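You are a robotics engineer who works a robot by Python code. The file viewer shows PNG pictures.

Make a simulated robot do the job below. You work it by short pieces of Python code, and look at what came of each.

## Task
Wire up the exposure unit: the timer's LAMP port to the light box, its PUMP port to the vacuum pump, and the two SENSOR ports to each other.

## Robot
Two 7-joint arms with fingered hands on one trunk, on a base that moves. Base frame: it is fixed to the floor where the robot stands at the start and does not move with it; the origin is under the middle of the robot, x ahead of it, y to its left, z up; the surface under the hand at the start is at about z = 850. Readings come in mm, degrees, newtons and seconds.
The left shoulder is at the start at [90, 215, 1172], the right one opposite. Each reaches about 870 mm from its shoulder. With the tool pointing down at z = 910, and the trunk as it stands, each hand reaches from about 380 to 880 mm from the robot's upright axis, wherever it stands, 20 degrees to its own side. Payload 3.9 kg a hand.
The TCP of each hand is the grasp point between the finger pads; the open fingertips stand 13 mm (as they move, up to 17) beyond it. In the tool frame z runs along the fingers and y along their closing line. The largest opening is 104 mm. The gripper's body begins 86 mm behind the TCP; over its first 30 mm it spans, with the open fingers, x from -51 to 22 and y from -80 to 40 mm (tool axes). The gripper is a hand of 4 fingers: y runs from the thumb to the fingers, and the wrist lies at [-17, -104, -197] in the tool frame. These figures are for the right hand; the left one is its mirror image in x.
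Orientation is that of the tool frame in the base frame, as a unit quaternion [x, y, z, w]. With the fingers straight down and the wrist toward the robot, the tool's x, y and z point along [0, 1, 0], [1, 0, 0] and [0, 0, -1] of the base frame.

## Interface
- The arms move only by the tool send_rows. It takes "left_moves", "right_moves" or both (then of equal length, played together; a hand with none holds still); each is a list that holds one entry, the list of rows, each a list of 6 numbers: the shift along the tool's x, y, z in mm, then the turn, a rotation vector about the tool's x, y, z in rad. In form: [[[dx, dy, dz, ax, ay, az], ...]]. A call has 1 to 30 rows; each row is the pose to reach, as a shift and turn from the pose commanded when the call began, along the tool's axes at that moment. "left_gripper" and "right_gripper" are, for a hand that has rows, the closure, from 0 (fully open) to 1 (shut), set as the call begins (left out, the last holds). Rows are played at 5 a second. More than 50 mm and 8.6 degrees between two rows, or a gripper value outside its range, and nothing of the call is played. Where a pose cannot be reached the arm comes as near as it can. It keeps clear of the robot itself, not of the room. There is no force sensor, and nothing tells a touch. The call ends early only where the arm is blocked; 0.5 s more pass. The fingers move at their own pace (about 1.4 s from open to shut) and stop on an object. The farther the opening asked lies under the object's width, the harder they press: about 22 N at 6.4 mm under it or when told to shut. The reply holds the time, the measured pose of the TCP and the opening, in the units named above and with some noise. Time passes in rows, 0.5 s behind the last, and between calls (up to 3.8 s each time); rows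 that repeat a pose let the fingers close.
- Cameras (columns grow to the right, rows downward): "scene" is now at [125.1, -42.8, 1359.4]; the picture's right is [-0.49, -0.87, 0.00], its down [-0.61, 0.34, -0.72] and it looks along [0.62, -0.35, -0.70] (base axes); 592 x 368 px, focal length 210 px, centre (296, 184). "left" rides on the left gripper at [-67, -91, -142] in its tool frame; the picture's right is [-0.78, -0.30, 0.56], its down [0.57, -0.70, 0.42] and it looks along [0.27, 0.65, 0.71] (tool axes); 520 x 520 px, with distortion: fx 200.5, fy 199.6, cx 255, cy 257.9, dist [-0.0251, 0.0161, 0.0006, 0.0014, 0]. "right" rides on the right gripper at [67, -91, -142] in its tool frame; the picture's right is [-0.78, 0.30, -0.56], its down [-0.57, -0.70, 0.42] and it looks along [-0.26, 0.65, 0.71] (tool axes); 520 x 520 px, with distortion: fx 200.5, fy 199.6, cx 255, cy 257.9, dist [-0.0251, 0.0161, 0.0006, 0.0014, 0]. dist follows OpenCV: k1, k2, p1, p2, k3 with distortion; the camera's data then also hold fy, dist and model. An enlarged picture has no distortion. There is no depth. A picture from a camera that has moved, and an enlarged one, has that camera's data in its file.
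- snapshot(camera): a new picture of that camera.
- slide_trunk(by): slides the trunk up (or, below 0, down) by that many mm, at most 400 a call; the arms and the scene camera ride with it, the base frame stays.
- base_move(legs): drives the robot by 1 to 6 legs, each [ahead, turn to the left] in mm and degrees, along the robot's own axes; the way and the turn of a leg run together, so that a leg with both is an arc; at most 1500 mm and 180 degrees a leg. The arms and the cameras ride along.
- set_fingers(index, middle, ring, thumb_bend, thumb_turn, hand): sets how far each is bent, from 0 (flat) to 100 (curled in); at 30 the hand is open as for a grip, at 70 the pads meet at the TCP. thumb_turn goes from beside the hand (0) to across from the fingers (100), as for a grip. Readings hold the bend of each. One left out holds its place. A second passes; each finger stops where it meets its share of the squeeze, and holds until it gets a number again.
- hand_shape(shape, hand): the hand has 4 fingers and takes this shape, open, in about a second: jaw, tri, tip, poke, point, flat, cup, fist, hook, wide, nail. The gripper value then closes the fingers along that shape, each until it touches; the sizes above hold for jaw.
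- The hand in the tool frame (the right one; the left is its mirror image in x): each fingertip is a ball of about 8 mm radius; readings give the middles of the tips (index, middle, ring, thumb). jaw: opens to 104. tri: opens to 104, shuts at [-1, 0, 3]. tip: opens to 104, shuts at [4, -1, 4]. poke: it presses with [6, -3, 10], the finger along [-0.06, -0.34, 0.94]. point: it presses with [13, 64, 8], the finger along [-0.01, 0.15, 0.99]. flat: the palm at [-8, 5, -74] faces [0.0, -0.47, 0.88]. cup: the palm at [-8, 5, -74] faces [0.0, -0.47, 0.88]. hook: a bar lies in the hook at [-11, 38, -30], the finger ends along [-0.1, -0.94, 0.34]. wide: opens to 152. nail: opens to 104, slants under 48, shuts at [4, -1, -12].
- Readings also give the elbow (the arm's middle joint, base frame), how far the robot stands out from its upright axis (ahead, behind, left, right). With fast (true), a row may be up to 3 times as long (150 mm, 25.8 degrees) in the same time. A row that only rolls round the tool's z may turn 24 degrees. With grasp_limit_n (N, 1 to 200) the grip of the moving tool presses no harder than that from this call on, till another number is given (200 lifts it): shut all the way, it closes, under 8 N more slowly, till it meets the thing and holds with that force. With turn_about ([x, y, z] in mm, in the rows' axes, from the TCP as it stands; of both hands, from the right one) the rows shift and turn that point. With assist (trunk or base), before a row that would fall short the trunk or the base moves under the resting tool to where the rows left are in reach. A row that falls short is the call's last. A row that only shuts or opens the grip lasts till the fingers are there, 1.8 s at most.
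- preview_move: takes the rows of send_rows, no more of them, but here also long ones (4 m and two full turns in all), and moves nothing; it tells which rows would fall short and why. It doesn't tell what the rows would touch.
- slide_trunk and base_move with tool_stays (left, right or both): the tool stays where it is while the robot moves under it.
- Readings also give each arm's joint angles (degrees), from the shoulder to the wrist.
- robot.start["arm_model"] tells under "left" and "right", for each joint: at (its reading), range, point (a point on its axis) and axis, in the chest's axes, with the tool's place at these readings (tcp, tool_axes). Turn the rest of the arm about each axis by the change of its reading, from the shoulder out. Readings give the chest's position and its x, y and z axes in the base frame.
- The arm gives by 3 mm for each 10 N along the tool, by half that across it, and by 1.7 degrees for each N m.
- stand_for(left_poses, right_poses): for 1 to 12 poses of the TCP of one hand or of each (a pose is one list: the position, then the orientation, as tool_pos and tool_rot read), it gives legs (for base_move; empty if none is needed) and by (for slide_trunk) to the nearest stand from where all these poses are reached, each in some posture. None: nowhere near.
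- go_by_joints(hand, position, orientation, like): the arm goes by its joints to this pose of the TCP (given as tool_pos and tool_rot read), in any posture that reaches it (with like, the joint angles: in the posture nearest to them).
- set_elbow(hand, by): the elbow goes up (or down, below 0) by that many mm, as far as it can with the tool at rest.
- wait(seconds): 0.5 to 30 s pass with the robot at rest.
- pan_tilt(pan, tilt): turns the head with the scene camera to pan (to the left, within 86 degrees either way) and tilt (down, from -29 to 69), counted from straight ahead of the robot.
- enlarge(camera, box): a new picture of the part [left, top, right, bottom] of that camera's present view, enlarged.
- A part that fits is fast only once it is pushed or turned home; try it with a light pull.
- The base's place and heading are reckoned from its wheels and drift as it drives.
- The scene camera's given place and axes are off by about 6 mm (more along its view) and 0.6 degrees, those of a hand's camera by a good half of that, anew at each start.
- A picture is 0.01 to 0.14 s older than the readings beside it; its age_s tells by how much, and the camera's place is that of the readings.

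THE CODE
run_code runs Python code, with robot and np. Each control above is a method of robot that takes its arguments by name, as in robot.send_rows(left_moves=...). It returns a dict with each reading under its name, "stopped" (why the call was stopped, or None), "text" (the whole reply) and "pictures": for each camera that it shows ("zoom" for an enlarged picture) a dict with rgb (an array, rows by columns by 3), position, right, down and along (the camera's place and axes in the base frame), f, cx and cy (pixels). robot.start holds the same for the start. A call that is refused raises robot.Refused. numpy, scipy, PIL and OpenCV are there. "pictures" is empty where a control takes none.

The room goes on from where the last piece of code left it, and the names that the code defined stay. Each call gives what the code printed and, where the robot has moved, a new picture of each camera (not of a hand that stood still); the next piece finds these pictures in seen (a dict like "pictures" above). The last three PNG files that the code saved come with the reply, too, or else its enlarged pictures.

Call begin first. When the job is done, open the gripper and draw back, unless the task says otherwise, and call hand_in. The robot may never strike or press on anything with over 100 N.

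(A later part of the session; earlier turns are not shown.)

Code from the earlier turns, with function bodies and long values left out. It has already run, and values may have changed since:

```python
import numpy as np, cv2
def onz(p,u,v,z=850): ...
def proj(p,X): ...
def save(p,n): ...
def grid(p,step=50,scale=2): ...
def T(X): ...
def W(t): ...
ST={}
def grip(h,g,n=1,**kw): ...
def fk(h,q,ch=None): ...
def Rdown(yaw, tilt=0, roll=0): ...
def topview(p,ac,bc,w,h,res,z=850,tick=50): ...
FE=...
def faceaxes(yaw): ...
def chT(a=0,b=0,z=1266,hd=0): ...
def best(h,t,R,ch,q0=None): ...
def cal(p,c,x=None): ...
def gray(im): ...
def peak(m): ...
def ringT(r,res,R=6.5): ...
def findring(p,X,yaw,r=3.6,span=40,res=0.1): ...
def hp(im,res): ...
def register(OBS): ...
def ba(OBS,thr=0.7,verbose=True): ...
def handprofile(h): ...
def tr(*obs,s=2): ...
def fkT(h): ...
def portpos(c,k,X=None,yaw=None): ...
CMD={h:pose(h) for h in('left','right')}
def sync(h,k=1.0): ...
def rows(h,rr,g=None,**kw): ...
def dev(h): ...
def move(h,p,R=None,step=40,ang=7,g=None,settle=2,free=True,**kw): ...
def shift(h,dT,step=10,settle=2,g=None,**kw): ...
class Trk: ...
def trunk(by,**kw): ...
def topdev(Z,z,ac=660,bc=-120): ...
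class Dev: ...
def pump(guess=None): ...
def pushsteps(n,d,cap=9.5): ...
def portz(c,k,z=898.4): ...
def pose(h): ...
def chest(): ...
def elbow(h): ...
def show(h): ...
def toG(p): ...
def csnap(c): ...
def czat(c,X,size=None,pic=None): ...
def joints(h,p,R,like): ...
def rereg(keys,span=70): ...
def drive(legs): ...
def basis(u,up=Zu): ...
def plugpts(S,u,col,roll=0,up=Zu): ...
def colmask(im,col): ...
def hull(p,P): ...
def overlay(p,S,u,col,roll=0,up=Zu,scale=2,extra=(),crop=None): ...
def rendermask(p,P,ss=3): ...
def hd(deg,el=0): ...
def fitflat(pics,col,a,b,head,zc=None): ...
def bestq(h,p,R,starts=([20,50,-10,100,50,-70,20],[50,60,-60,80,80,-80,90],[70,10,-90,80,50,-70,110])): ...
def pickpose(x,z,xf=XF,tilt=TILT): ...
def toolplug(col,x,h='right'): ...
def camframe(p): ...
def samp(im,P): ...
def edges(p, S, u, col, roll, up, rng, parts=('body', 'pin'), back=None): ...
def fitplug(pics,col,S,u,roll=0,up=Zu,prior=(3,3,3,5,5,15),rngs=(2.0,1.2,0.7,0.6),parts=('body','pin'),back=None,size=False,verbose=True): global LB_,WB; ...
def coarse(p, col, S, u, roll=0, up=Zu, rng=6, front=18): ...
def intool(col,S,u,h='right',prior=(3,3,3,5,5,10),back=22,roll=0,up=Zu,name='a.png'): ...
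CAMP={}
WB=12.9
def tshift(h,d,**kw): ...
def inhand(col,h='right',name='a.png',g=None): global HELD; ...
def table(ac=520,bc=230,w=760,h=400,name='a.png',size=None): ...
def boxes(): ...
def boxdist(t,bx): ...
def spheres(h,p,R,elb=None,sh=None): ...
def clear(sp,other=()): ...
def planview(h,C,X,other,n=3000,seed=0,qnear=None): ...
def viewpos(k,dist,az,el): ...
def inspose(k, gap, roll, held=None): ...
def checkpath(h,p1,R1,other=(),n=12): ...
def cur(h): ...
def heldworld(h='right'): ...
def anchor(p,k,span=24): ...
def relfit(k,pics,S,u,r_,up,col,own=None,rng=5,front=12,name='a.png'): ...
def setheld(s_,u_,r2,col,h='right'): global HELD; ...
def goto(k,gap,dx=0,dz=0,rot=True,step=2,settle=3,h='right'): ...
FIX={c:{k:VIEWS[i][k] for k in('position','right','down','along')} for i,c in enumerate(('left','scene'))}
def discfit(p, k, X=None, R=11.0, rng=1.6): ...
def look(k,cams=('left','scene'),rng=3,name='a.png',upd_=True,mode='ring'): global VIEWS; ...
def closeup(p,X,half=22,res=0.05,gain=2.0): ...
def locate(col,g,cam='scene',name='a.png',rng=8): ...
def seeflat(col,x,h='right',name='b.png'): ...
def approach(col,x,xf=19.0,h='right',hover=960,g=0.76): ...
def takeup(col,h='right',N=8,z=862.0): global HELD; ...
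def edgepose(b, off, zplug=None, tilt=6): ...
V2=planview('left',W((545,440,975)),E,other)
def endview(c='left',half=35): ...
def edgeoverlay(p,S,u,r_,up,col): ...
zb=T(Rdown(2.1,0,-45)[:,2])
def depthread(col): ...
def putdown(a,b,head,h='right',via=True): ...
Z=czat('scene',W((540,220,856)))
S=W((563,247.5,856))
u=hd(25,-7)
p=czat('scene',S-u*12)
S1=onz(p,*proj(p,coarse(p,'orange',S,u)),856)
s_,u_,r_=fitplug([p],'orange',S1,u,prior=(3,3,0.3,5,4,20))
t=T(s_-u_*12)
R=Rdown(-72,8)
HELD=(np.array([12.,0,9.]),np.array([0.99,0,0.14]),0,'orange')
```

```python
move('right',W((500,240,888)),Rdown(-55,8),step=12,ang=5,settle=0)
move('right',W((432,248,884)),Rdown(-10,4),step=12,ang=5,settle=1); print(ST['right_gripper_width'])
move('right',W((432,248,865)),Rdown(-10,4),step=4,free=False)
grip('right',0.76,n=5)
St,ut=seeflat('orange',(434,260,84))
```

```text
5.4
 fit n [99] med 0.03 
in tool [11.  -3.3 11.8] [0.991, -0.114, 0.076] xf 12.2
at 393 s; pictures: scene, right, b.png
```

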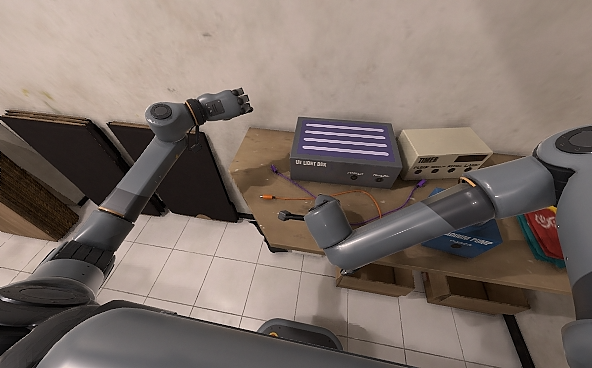

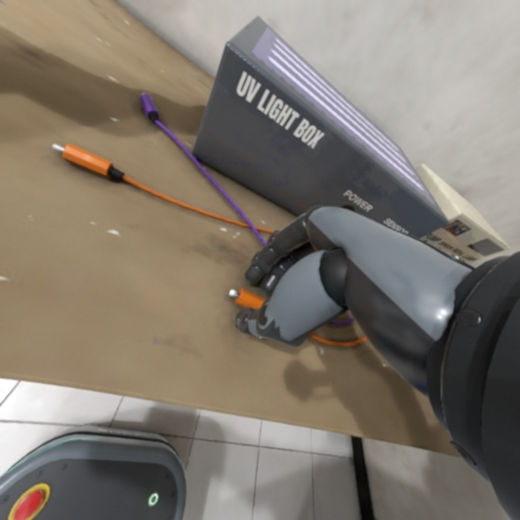

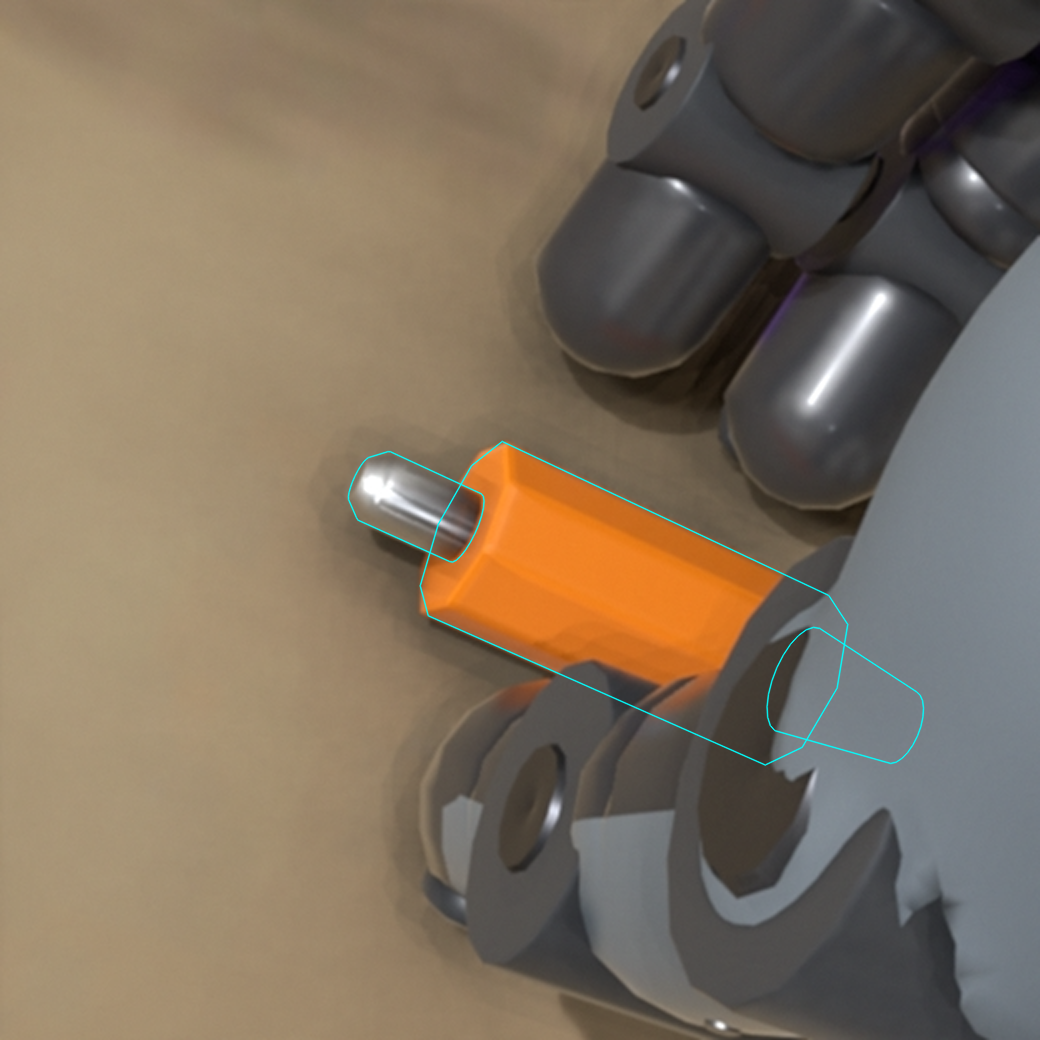

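```python
def realign(St,ut,xf=16.5,tilt=2,z=866,h='right'):
    p,R=CMD[h]; S=T(p+R@St); u=T(R@ut); x=np.array([S[0],S[1],np.degrees(np.arctan2(u[1],u[0]))]); print('plug',x)
    p,R=pickpose(x,z,xf,tilt); move(h,p,R,step=3,ang=3,settle=2,free=False); return x
shift('right',(0,0,3),step=3,settle=0)
x=realign(St+np.array([0,0,3.]),ut); St,ut=seeflat('orange',x)
if abs(St@ut-16.5)>0.7 or abs(St[1])>1: x=realign(St,ut); St,ut=seeflat('orange',x)
takeup('orange',N=5,z=861.5)
```

```text
plug [430.9 260.4  86.6]
 fit n [114] med 0.03 
in tool [13.9  1.1 12.8] [0.999, -0.002, 0.035] xf 14.3
plug [431.8 258.2  86.7]
 fit n [113] med 0.03 
in tool [15.9  0.3 12.9] [0.999, -0.004, 0.034] xf 16.3
[-0.7 -1.8  1.5]
[[7.7, 11.0, 4.7], [-11.7, 11.7, 4.0], [-29.6, -7.0, -60.0], [0.0, -15.1, 3.0]] 10.6
[[7.7, 11.0, 4.7], [-11.7, 11.7, 4.0], [-30.2, -4.7, -62.9], [0.0, -15.1, 3.0]] 9.3
 fit n [100] med 0.02 
plug in tool [17.1 -0.7  9.7] [1.0, 0.023, -0.011] xf 17.0 roll -9
at 399 s; pictures: scene, right, b.png
```

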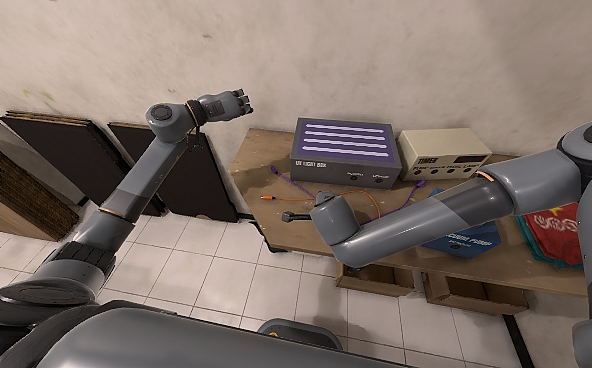

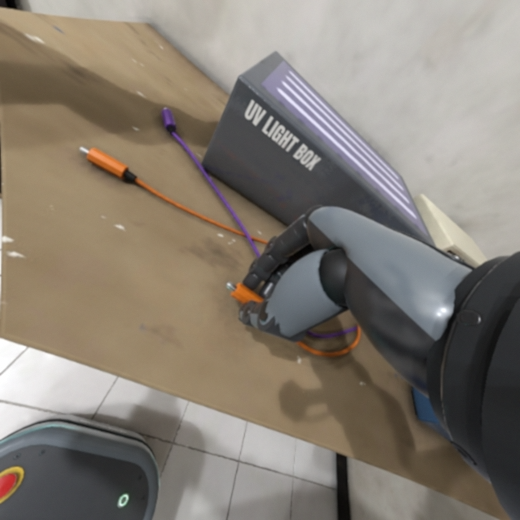

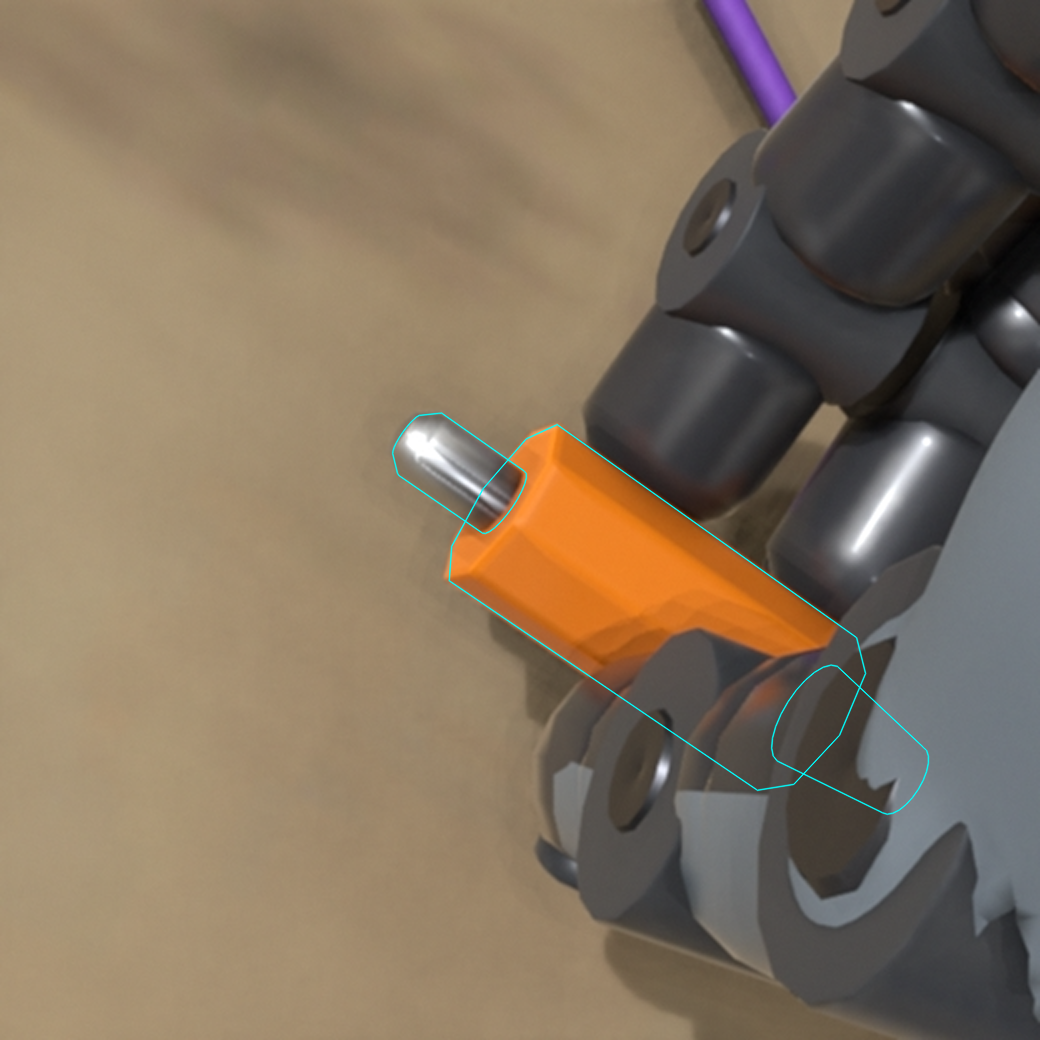

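```python
p,R,E=edgepose(200,4,tilt=5)
move('right',W((460,235,930)),Rdown(0,4,-20),step=20,settle=0)
move('right',p+W((-40,0,35)),R,step=20,settle=0); move('right',p,R,step=12,settle=3); show('right')
_,pv,Rv,qv,_,_=V2[2]; move('left',pv,Rv,step=30)
def depthread(col,name=None):
    inhand(col,name=name); St,ut=HELD[:2]; mid=St-ut*(St@ut); ft=np.array(ST['right_fingertips']); d=mid-CAMP['right']
    y0=(ft[:2,1].mean()+ft[3,1])/2; z=mid[2]+(y0-mid[1])*d[2]/d[1]; print('  mid',mid,'z if y=%.1f: %.1f'%(y0,z),'tips',ft[[0,1,3]].tolist(),ST['right_gripper_width'],'dev',dev('right')[0]); return z
def edgegap():
    S,u,r_,up,col=heldworld(); im,p=endview(); s1=coarse(p,col,S,u,r_,up,front=4); s1,u1,r1=fitplug([p],col,s1,u,r_,up,prior=(1,3,3,2,2,8),verbose=False)
    m=s1-u1*17; n,ex=faceaxes(2.1); d=m-W((589.6,146.7,962.0)); Rz=Rdown(2.1,0,-45); pp,RR_=CMD['right']
    print('  edge gap %.1f side %.1f'%(-d@Rz[:,2]-WB/2,d@Rz[:,1]),'plug mid in cmd tool',RR_.T@(m-pp),'axis',np.round(RR_.T@u1,3).tolist(),'roll %.0f'%r1); return -d@Rz[:,2]-WB/2,d@Rz[:,1],im
depthread('orange'); g_,s_,im=edgegap(); save(im,'a.png')
```

```text
right T [574.2 198.5 975.3] x [-0.094, 0.994, 0.063] z [0.701, 0.111, -0.705] w 9.2 q [87.3, 53.0, -123.2, 120.3, -20.1, -80.4, 138.5] elb [ 335.9 -115.6 1244.1]
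 fit n [86] med 0.02 
plug in tool [17.7 -1.5  8.4] [0.999, 0.035, -0.012] xf 17.5 roll -11
  mid [ 0.2 -2.1  8.6] z if y=-1.9: 9.0 tips [[7.7, 11.0, 4.7], [-11.7, 11.7, 4.0], [0.0, -15.1, 3.0]] 9.2 dev [ 0.6  0.1 -0.6]
  edge gap 6.4 side -1.3 plug mid in cmd tool [ 1.5 -1.   7.3] axis [1.0, 0.023, 0.005] roll -15
at 405 s; pictures: scene, right, left, a.png
```

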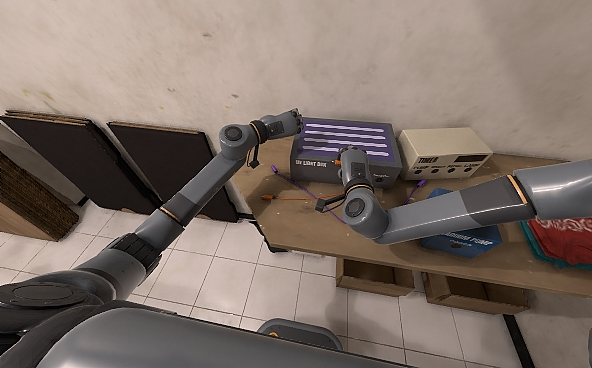

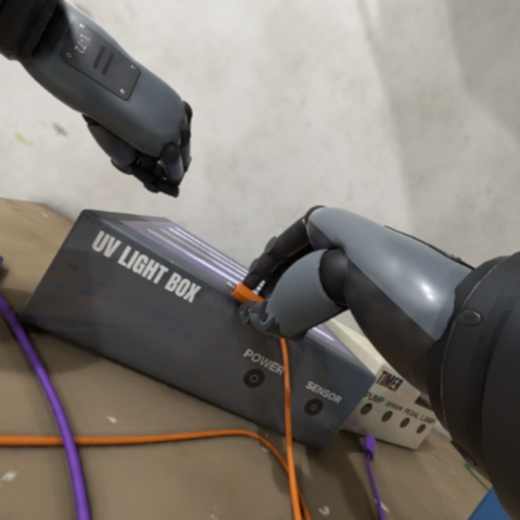

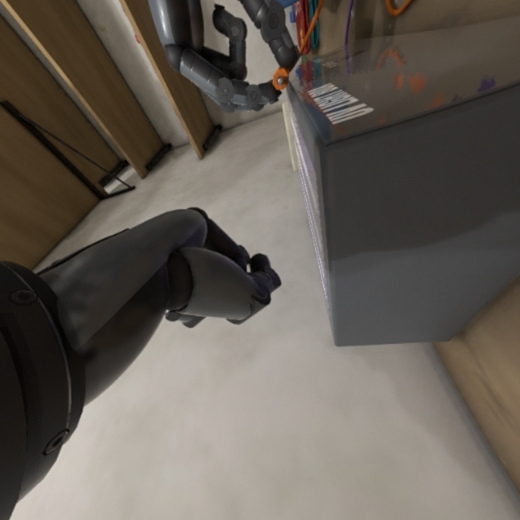

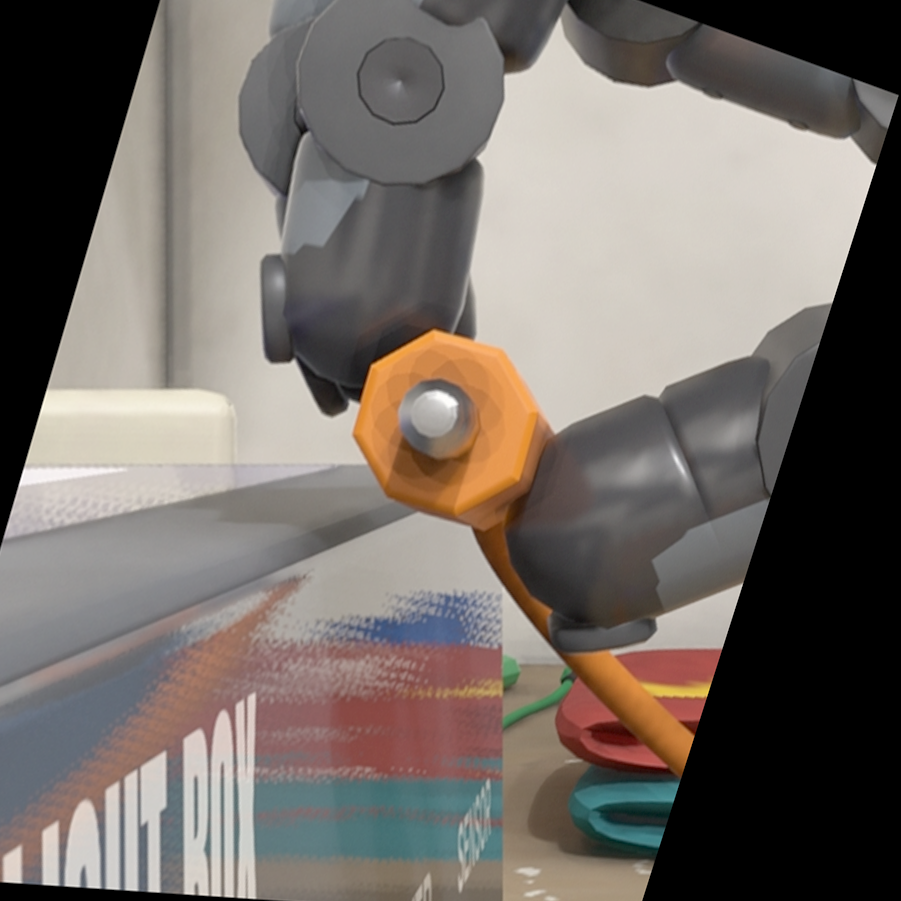

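```python
yb=T(Rdown(2.1,0,-45)[:,1])
shift('right',zb*(g_-0.5)-yb*s_,step=2,settle=2); edgegap()
rows('right',[[0]*6]*3,grasp_limit_n=1.5); z=depthread('orange')
ims_=[]
for i in range(7):
    shift('right',zb*0.9,step=0.5,settle=2); z=depthread('orange'); g_,s_,im=edgegap(); ims_.append(cv2.resize(im,(600,600)))
    if z<5.2: break
save(np.hstack(ims_[-2:]),'a.png')
```

```text
edge gap 0.2 side -0.2 plug mid in cmd tool [ 0.9 -1.2  7.5] axis [1.0, 0.025, -0.0] roll -16
 fit n [89] med 0.03 
plug in tool [17.8 -2.   8.2] [0.998, 0.053, 0.025] xf 17.9 roll -11
  mid [-0.  -2.9  7.8] z if y=-1.9: 9.5 tips [[7.7, 11.0, 4.7], [-11.7, 11.7, 4.0], [0.0, -15.1, 3.0]] 9.3 dev [0.  0.9 1. ]
 fit n [89] med 0.02 
plug in tool [17.8 -2.3  8.4] [0.998, 0.059, 0.024] xf 17.8 roll -12
  mid [ 0.  -3.4  7.9] z if y=-2.5: 9.5 tips [[7.7, 11.0, 4.7], [-11.7, 11.7, 4.0], [0.7, -16.3, 4.1]] 8.3 dev [-0.3  0.2  1.9]
  edge gap 1.8 side -1.5 plug mid in cmd tool [ 1.3 -2.5  5.1] axis [0.994, 0.101, 0.043] roll -16
 fit n [93] med 0.02 
plug in tool [17.7 -2.1  7.9] [0.998, 0.067, 0.019] xf 17.7 roll -13
  mid [ 0.1 -3.3  7.6] z if y=-3.0: 8.0 tips [[7.7, 11.0, 4.7], [-10.6, 9.6, 3.8], [0.7, -16.3, 4.1]] 8.2 dev [-0.6  0.   2.4]
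  edge gap 1.6 side -1.7 plug mid in cmd tool [ 0.9 -2.7  4.3] axis [0.993, 0.111, 0.036] roll -18
 fit n [91] med 0.02 
plug in tool [17.9 -1.8  7.5] [0.997, 0.07, 0.016] xf 17.8 roll -15
  mid [ 0.1 -3.1  7.2] z if y=-3.0: 7.3 tips [[7.7, 11.0, 4.7], [-10.6, 9.6, 3.8], [0.7, -16.3, 4.1]] 8.2 dev [-0.5 -0.6  1.4]
  edge gap 1.1 side -3.0 plug mid in cmd tool [ 0.  -4.   3.8] axis [0.992, 0.122, 0.028] roll -20
 fit n [99] med 0.05 
plug in tool [17.3 -1.5  7.3] [0.998, 0.068, 0.002] xf 17.2 roll -24
  mid [ 0.2 -2.7  7.2] z if y=-3.2: 6.5 tips [[7.7, 11.0, 4.7], [-10.6, 9.6, 3.8], [-0.3, -16.6, 3.4]] 8.2 dev [-0.9  0.1  1.2]
  edge gap 1.2 side -2.1 plug mid in cmd tool [-1.5 -3.1  2.7] axis [0.998, 0.028, 0.057] roll -27
 fit n [102] med 0.04 
plug in tool [17.1 -0.9  7.1] [0.997, 0.081, -0.003] xf 17.0 roll -26
  mid [ 0.2 -2.2  7.1] z if y=-3.2: 5.6 tips [[7.7, 11.0, 4.7], [-10.6, 9.6, 3.8], [-0.3, -16.6, 3.4]] 8.2 dev [-1.7  0.5  1. ]
  edge gap 0.5 side -2.6 plug mid in cmd tool [ 1.1 -3.6  2.8] axis [0.999, 0.039, -0.01] roll -31
 fit n [97] med 0.04 
plug in tool [17.3 -0.8  6.7] [0.997, 0.073, 0.007] xf 17.3 roll -25
  mid [ 0.1 -2.1  6.6] z if y=-3.2: 4.9 tips [[7.7, 11.0, 4.7], [-10.6, 9.6, 3.8], [-0.3, -16.6, 3.4]] 8.2 dev [-0.2 -0.8  1.7]
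  edge gap 1.7 side -1.3 plug mid in cmd tool [ 1.3 -2.3  0.6] axis [0.998, 0.028, 0.058] roll -34
at 414 s; pictures: scene, right, a.png
```

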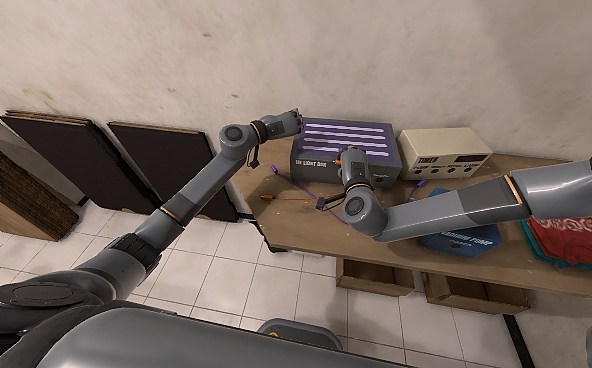

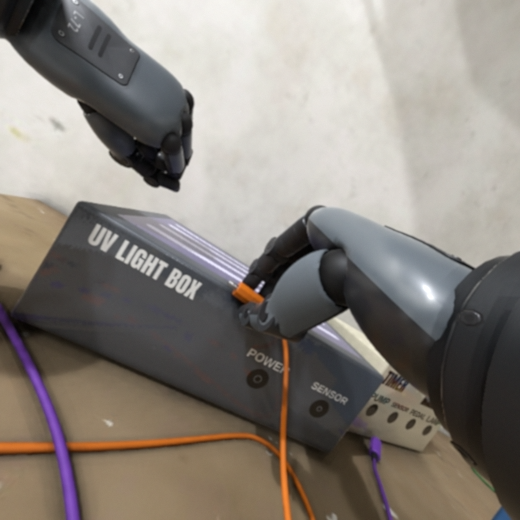

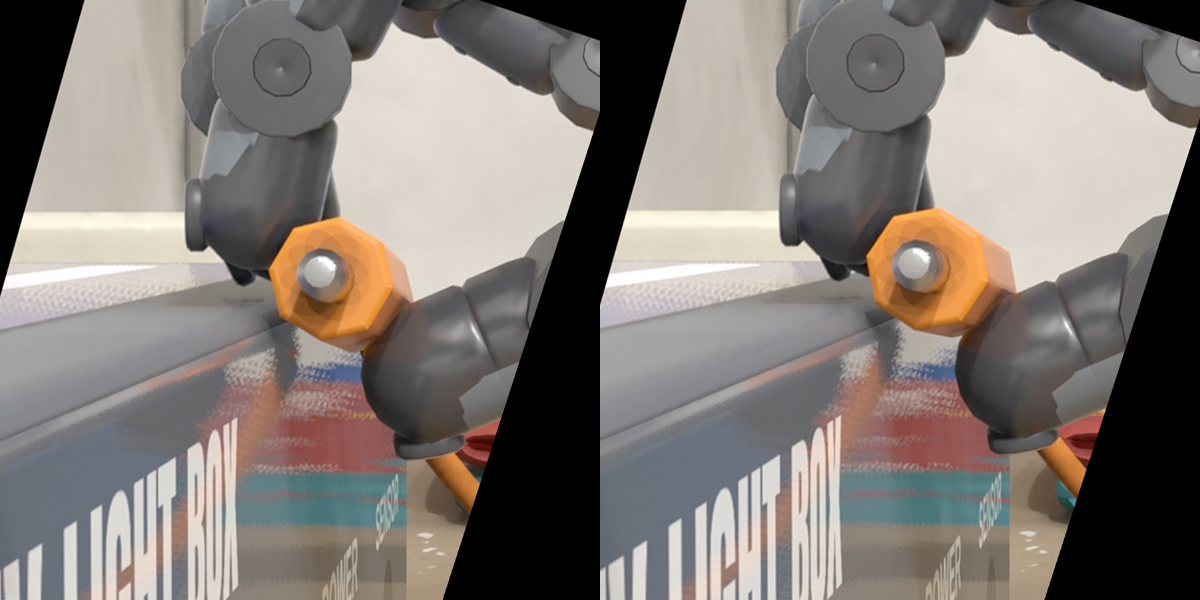

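```python
shift('right',-zb*0.8,step=1,settle=1)
rows('right',[[0]*6]*3,grasp_limit_n=8); z=depthread('orange')
rows('right',[[0]*6]*4,grasp_limit_n=200); z=depthread('orange'); im1=endview()[0]
shift('right',-zb*8,step=3); z=depthread('orange','b.png'); im2=endview()[0]
save(np.hstack([cv2.resize(i,(600,600)) for i in(im1,im2)]),'a.png')
```

```text
fit n [98] med 0.02 
plug in tool [17.5  0.6  5.6] [0.996, 0.083, 0.011] xf 17.5 roll -26
  mid [ 0.  -0.8  5.4] z if y=-2.6: 2.5 tips [[7.7, 11.0, 4.7], [-10.6, 9.6, 3.8], [0.3, -15.6, 1.4]] 10.6 dev [-0.  -0.4  0.8]
 fit n [97] med 0.02 
plug in tool [17.5  0.3  5.4] [0.997, 0.066, 0.028] xf 17.6 roll -26
  mid [-0.1 -0.8  4.9] z if y=-2.0: 3.0 tips [[8.4, 10.6, 4.3], [-10.6, 9.3, 2.7], [0.0, -14.0, 1.9]] 8.3 dev [-0.2 -0.4  0.7]
 fit n [91] med 0.02 
plug in tool [17.7  0.2  5.1] [0.996, 0.073, 0.044] xf 17.8 roll -28
  mid [-0.1 -1.1  4.3] z if y=-2.0: 2.8 tips [[8.4, 10.6, 4.3], [-10.6, 9.3, 2.7], [0.0, -14.0, 1.9]] 8.3 dev [ 0.6 -0.3  1.9]
at 417 s; pictures: scene, right, b.png, a.png
```

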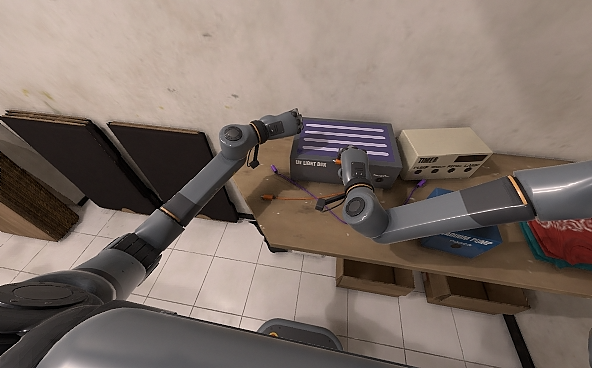

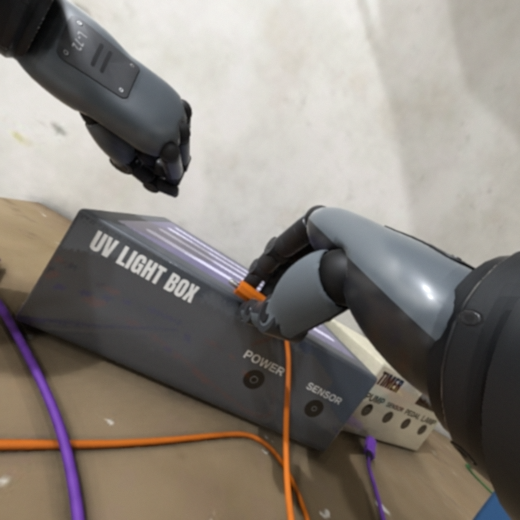

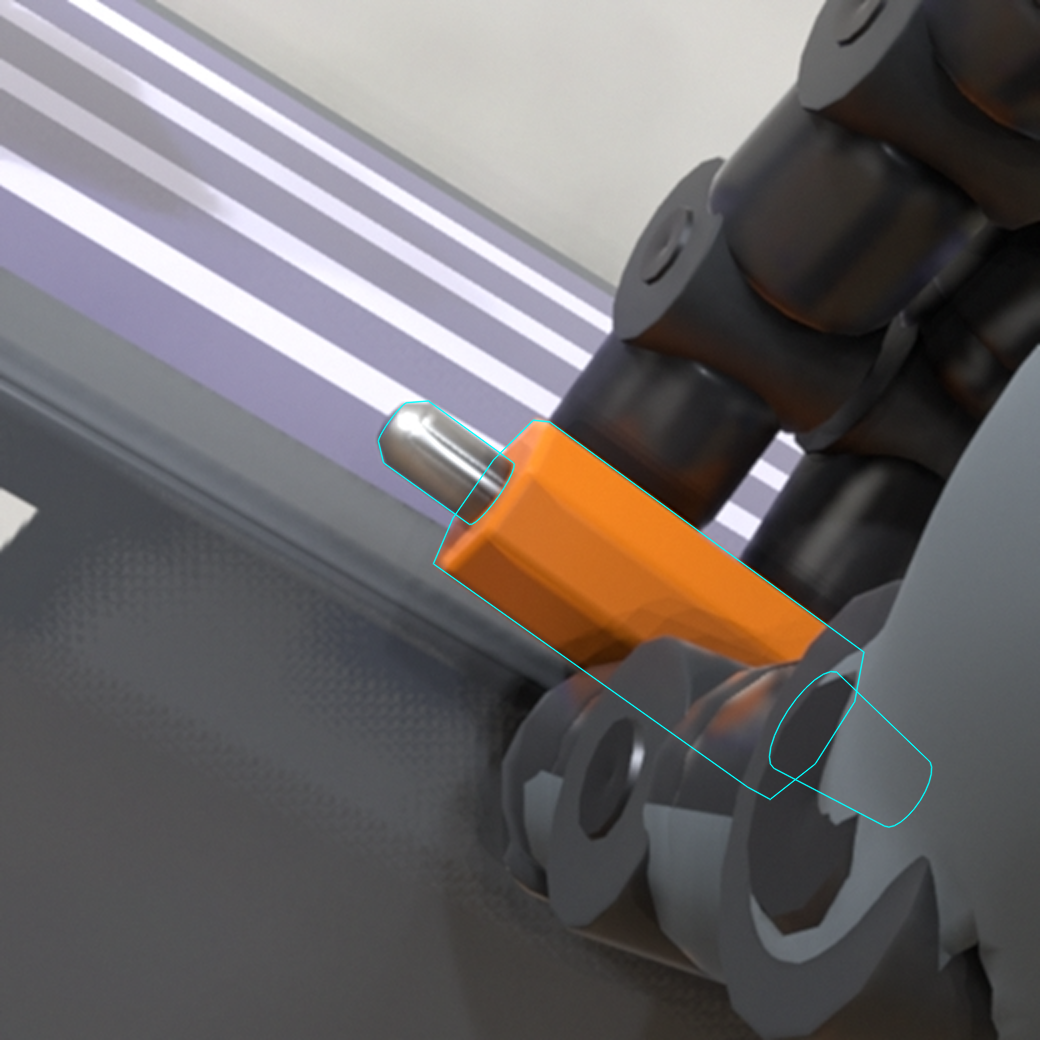

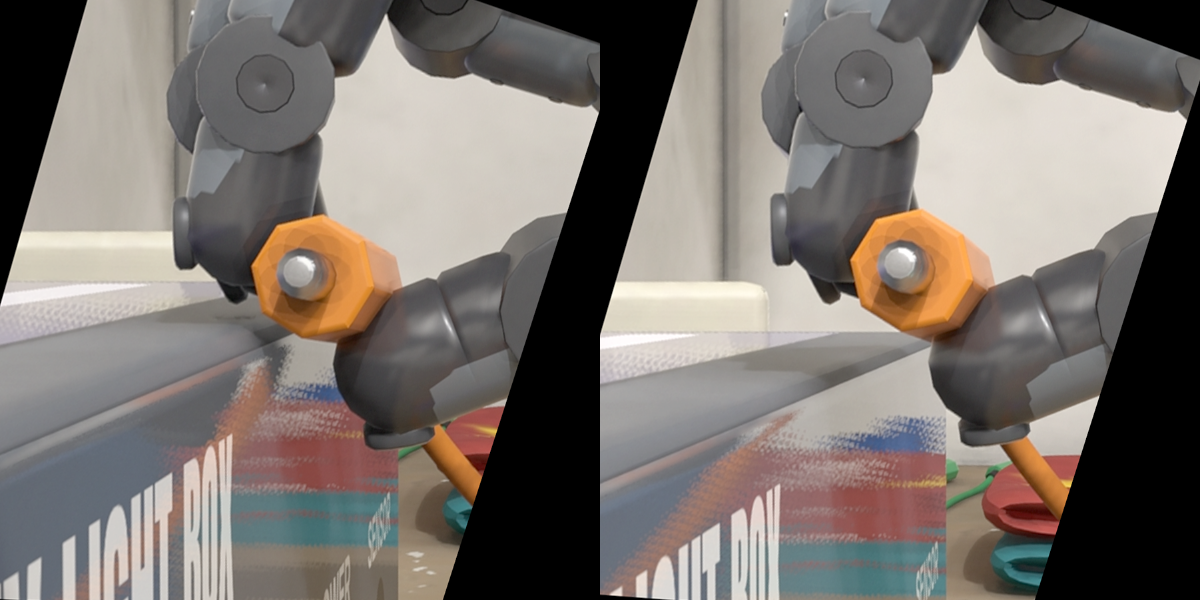

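```python
St,ut=HELD[:2]; HELD=(St+np.array([0,-0.8,-1.4]),ut,HELD[2],'orange')
p,R=inspose('LBP',4,35); e,m,q=bestq('right',p,R); print(T(p),m,q); other=spheres('right',p,R,fk('right',q)[2][3])
V3=planview('left',viewpos('LBP',235,27,14),W(FE['LBP']),other)
p,R=inspose('LBP',35,35)
shift('right',(-40,0,10),step=15,settle=0)
move('right',W((510,160,950)),Rdown(-45,5,0),step=25,settle=0)
move('right',p,R,step=20); show('right'); z=depthread('orange','b.png')
print(checkpath('left',V3[0][1],V3[0][2],cur('right')))
```

```text
[558.6 142.4 899.6] 23.83654639087024 [ 50.2  50.7 -57.2 108.9  64.2 -90.7 148.2]
153 candidates
  [ 635.2  284.9 1009.2] z [0.96, -0.08, -0.28] y [0.05, -0.89, 0.45] [ 17.  35. -36. 100. -66.  -3.  46.] clear 21 80 elb [187. 621. 985.]
  [ 620.9  261.4 1016.5] z [0.94, -0.24, -0.23] y [-0.11, -0.89, 0.45] [ 12.  24. -26.  98. -71.  15.  40.] clear 27 62 elb [165. 578. 954.]
  [ 622.6  273.1 1026.7] z [0.98, -0.14, -0.15] y [-0.06, -0.91, 0.41] [  9.  21. -25. 100. -74.  11.  33.] clear 34 67 elb [151. 564. 945.]
right T [527.  141.4 901.8] x [0.994, 0.071, 0.079] z [0.024, 0.574, -0.818] w 8.5 q [65.6, 61.5, -77.3, 117.4, 73.1, -77.6, 156.7] elb [ 292.5 -170.9 1190.2]
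 fit n [70] med 0.03 
plug in tool [16.3 -1.   3.6] [0.997, 0.068, 0.039] xf 16.4 roll -30
  mid [ 0.  -2.1  3. ] z if y=-2.0: 3.0 tips [[8.4, 10.6, 4.3], [-10.6, 9.3, 2.7], [0.0, -14.0, 1.9]] 8.5 dev [-0.4  0.1  1.5]
[21. 83. 45.  0.]
at 423 s; pictures: scene, right, b.png
```

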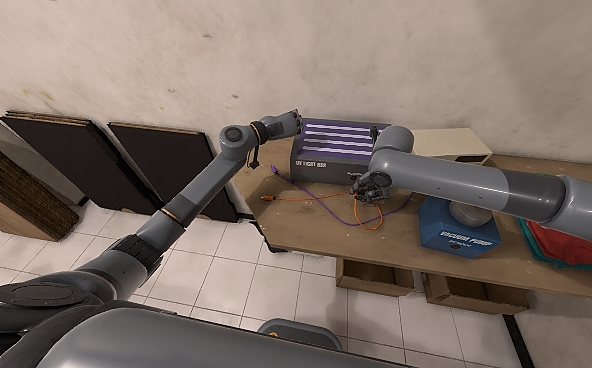

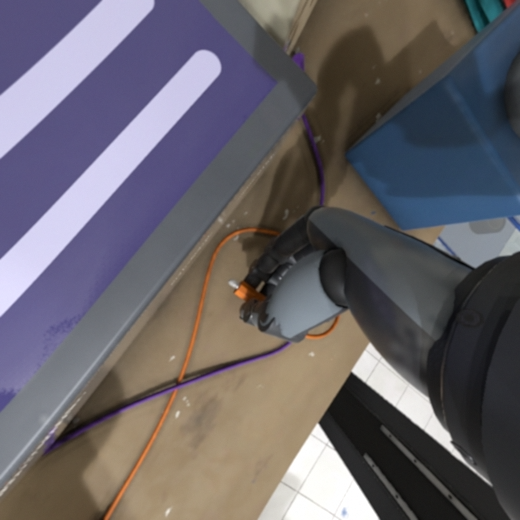

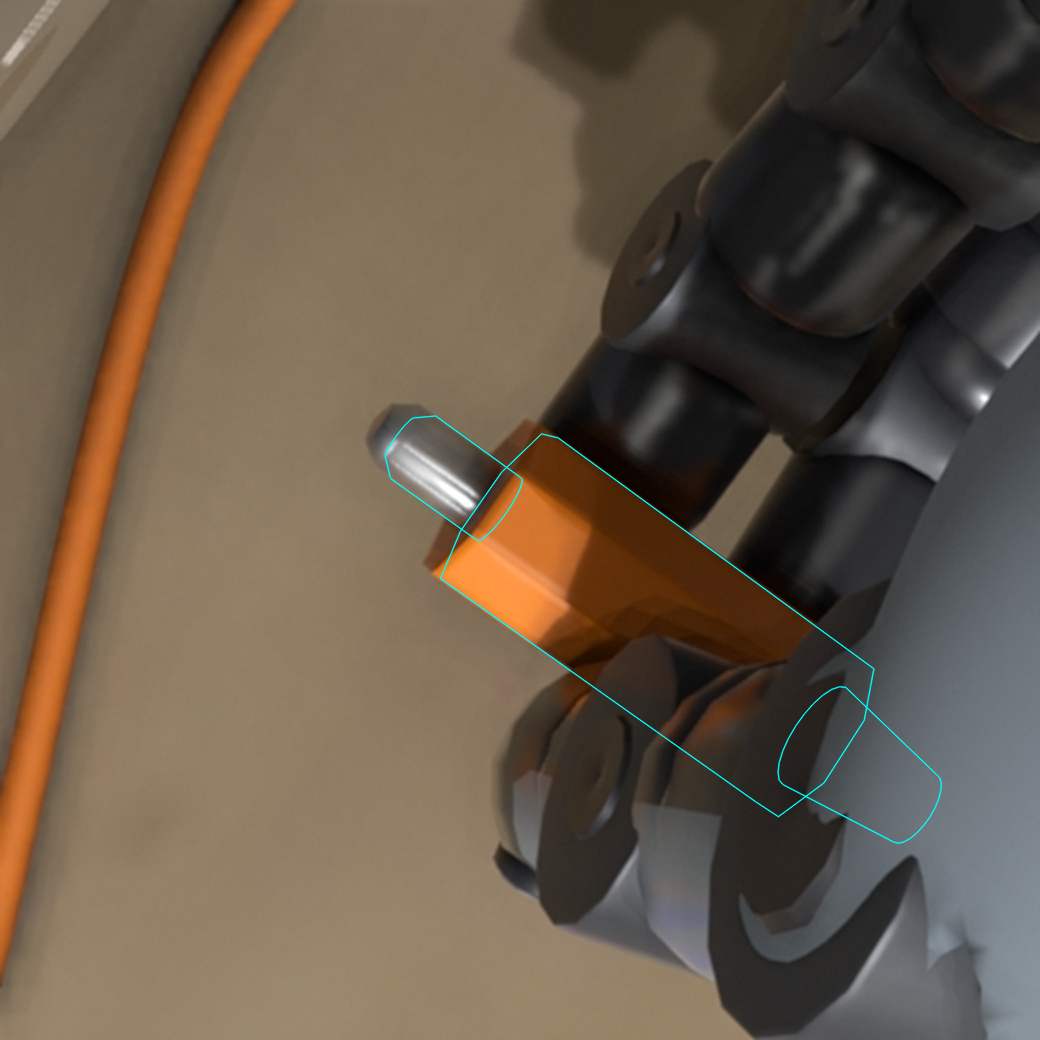

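```python
HELD=(np.array([17.7,-0.8,3.7]),HELD[1],HELD[2],'orange')
_,pv,Rv,qv,_,_=V3[2]; move('left',pv,Rv,step=25); show('left')
goto('LBP',7,step=8); d=look('LBP',rng=6)
```

```text
left T [ 622.9  274.  1024.6] x [0.194, 0.391, 0.9] z [0.979, -0.134, -0.153] w 0.2 q [8.6, 20.0, -24.3, 99.6, -73.1, 11.9, 31.7] elb [146.5 562.1 948.4]
left ring 0.75 scene ring 0.00  fit n [81, 45] med 0.09 
tip: gap 7.18 right 1.66 up -0.04 | axis right 0.8 up -0.4 deg
at 426 s; pictures: scene, right, left, a.png
```

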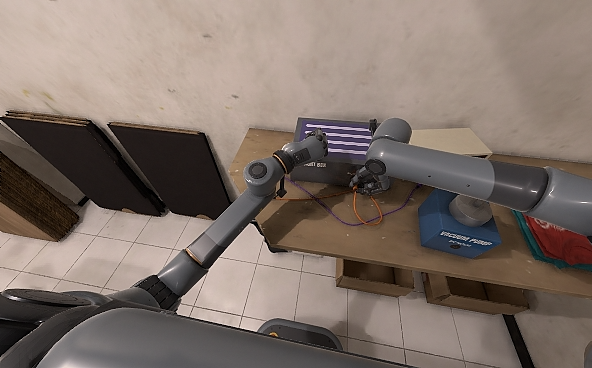

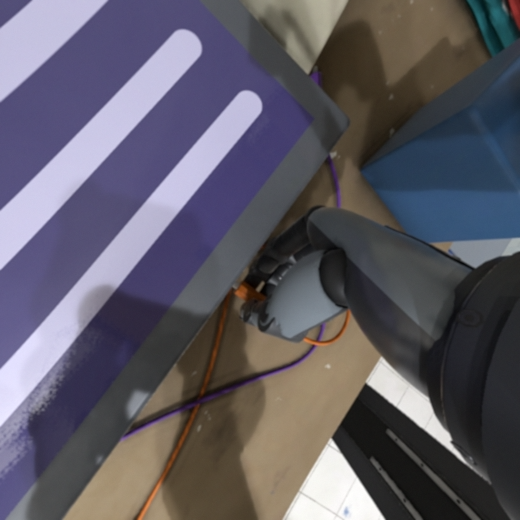

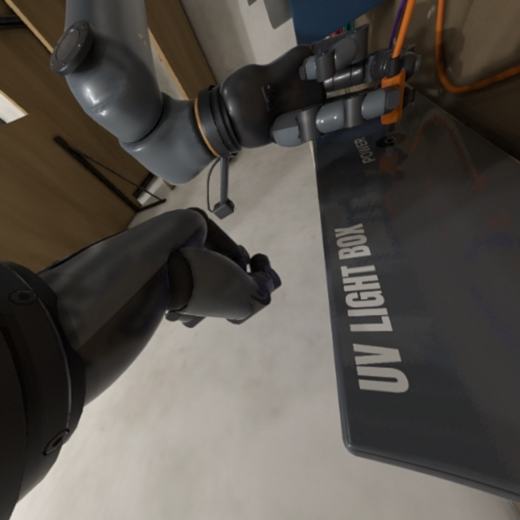

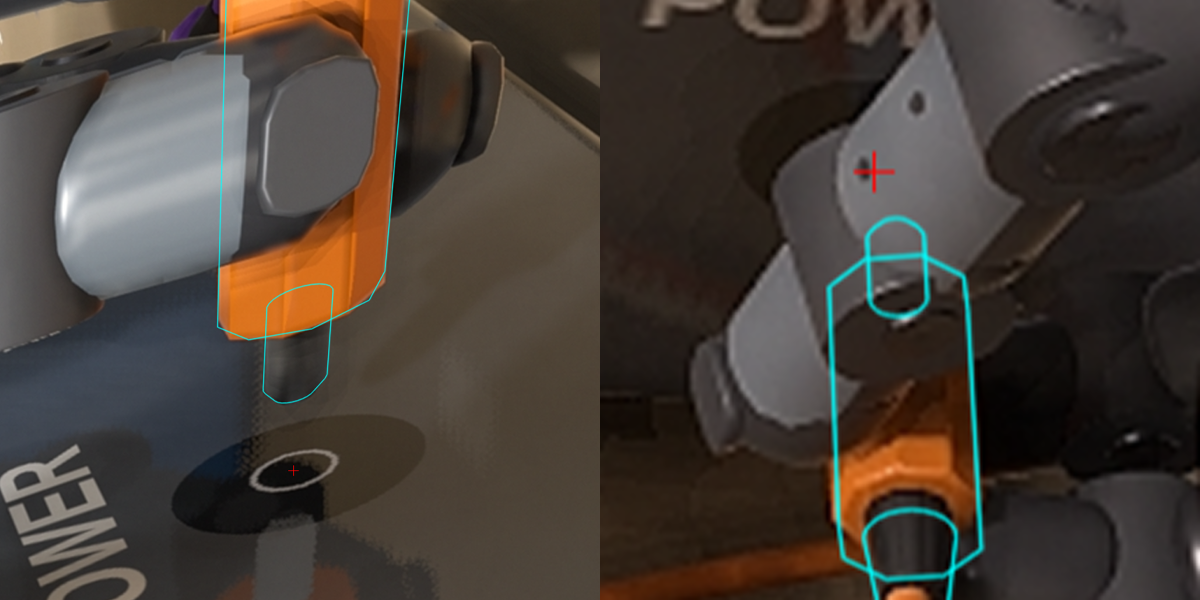

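```python
HELD=(np.array([17.7,-0.8,3.7]),HELD[1],HELD[2],'orange'); Q1=VIEWS[0]
V4=planview('left',viewpos('LBP',225,20,50),W(FE['LBP']),cur('right'))
_,pv,Rv,qv,_,_=V4[0]; print(checkpath('left',pv,Rv,cur('right')))
move('left',pv,Rv,step=25,settle=3); show('left')
S,u,r_,up,col=heldworld(); Q2,v=anchor(czat('left',W(FE['LBP'])-u*12),'LBP'); print(v)
s_,u_,r2,d=relfit('LBP',[Q1,Q2],S,u,r_,up,col)
```

```text
211 candidates
  [ 692.3  241.7 1000.8] z [0.55, 0.11, -0.83] y [0.38, -0.92, 0.13] [ 53.  34. -52.  96.  35. -52.  -8.] clear 28 33 elb [ 326.  575. 1089.]
  [688.7 230.4 999.9] z [0.5, -0.04, -0.87] y [0.4, -0.87, 0.28] [ 49.  34. -48.  96.  39. -46.  -5.] clear 28 35 elb [ 317.  579. 1077.]
  [690.4 250.  992.7] z [0.51, 0.16, -0.85] y [0.42, -0.9, 0.08] [ 49.  29. -46.  94.  33. -58. -12.] clear 20 39 elb [ 319.  558. 1068.]
[28. 33. 39.  0.]
left T [ 692.6  241.7 1002.2] x [0.747, 0.377, 0.547] z [0.551, 0.109, -0.828] w 0.2 q [88.1, 48.4, -99.7, 96.2, 34.3, -26.2, 33.2] elb [ 353.8  591.  1259.4]
0.5501130223274231
 fit n [126, 102] med 0.06 
tip: gap 6.13 right 3.55 up -0.66 | axis right 0.9 up -1.5 deg
at 429 s; pictures: scene, left, a.png
```

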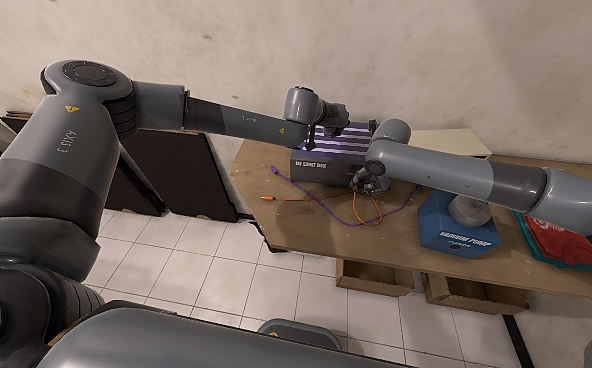

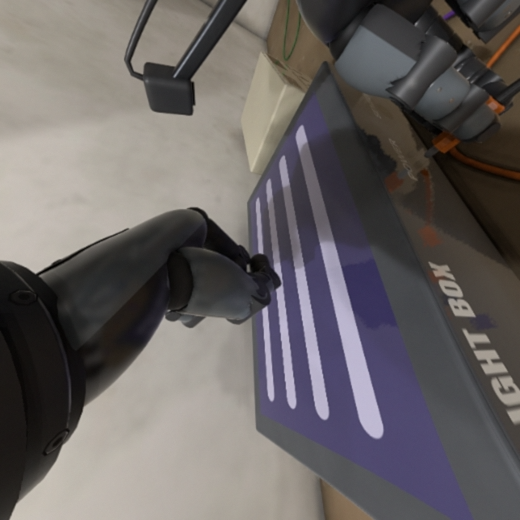

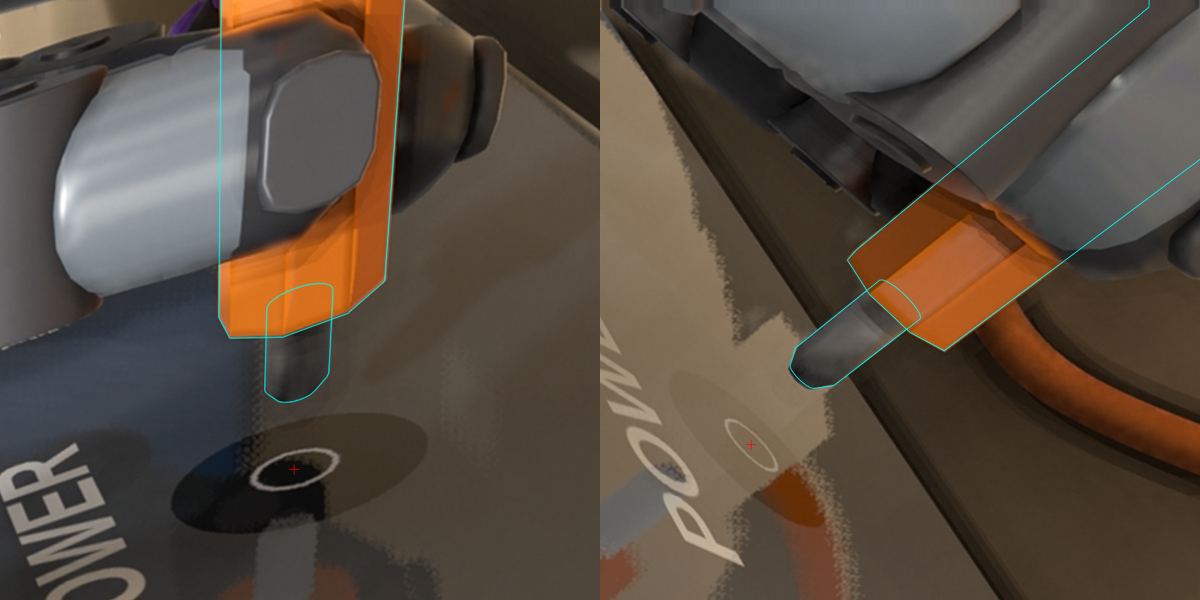

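```python
setheld(s_,u_,r2,'orange'); print(HELD)
OBSP=[(V3[2][1],V3[2][2]),(V4[0][1],V4[0][2])]
def anchor2(p,k,span=20):
    q,v=anchor(p,k,span=span); d,m=discfit(q,k,rng=1.2); print('[ring %.2f disc %d %.2f]'%(v,m,np.linalg.norm(d)),end=' '); return q
def measure(k,rng=3):
    global VIEWS
    i=int(np.argmin([np.linalg.norm(CMD['left'][0]-o[0]) for o in OBSP])); S,u,r_,up,col=heldworld(); Q=[None,None]
    Q[i]=anchor2(czat('left',W(FE[k])-u*12),k); move('left',*OBSP[1-i],step=30,settle=3)
    Q[1-i]=anchor2(czat('left',W(FE[k])-u*12),k); FIX['left']={kk:Q[1-i][kk] for kk in('position','right','down','along')}
    VIEWS=Q; s_,u_,r2,d=relfit(k,Q,S,u,r_,up,col,rng=rng); setheld(s_,u_,r2,col); return d
goto('LBP',4.5); d=measure('LBP'); print(HELD)
```

```text
(array([18.4,  2.3,  2.1]), array([1. , 0.1, 0.1]), np.float64(-32.6113023286034), 'orange')
[ring 0.76 disc 23 0.89] [ring 0.73 disc 63 0.16]  fit n [134, 105] med 0.06 
tip: gap 5.66 right -1.15 up 0.30 | axis right 0.4 up -0.3 deg
(array([17.4,  1. ,  2.5]), array([1. , 0.1, 0.1]), np.float64(-31.244474113967904), 'orange')
at 433 s; pictures: scene, left, a.png
```

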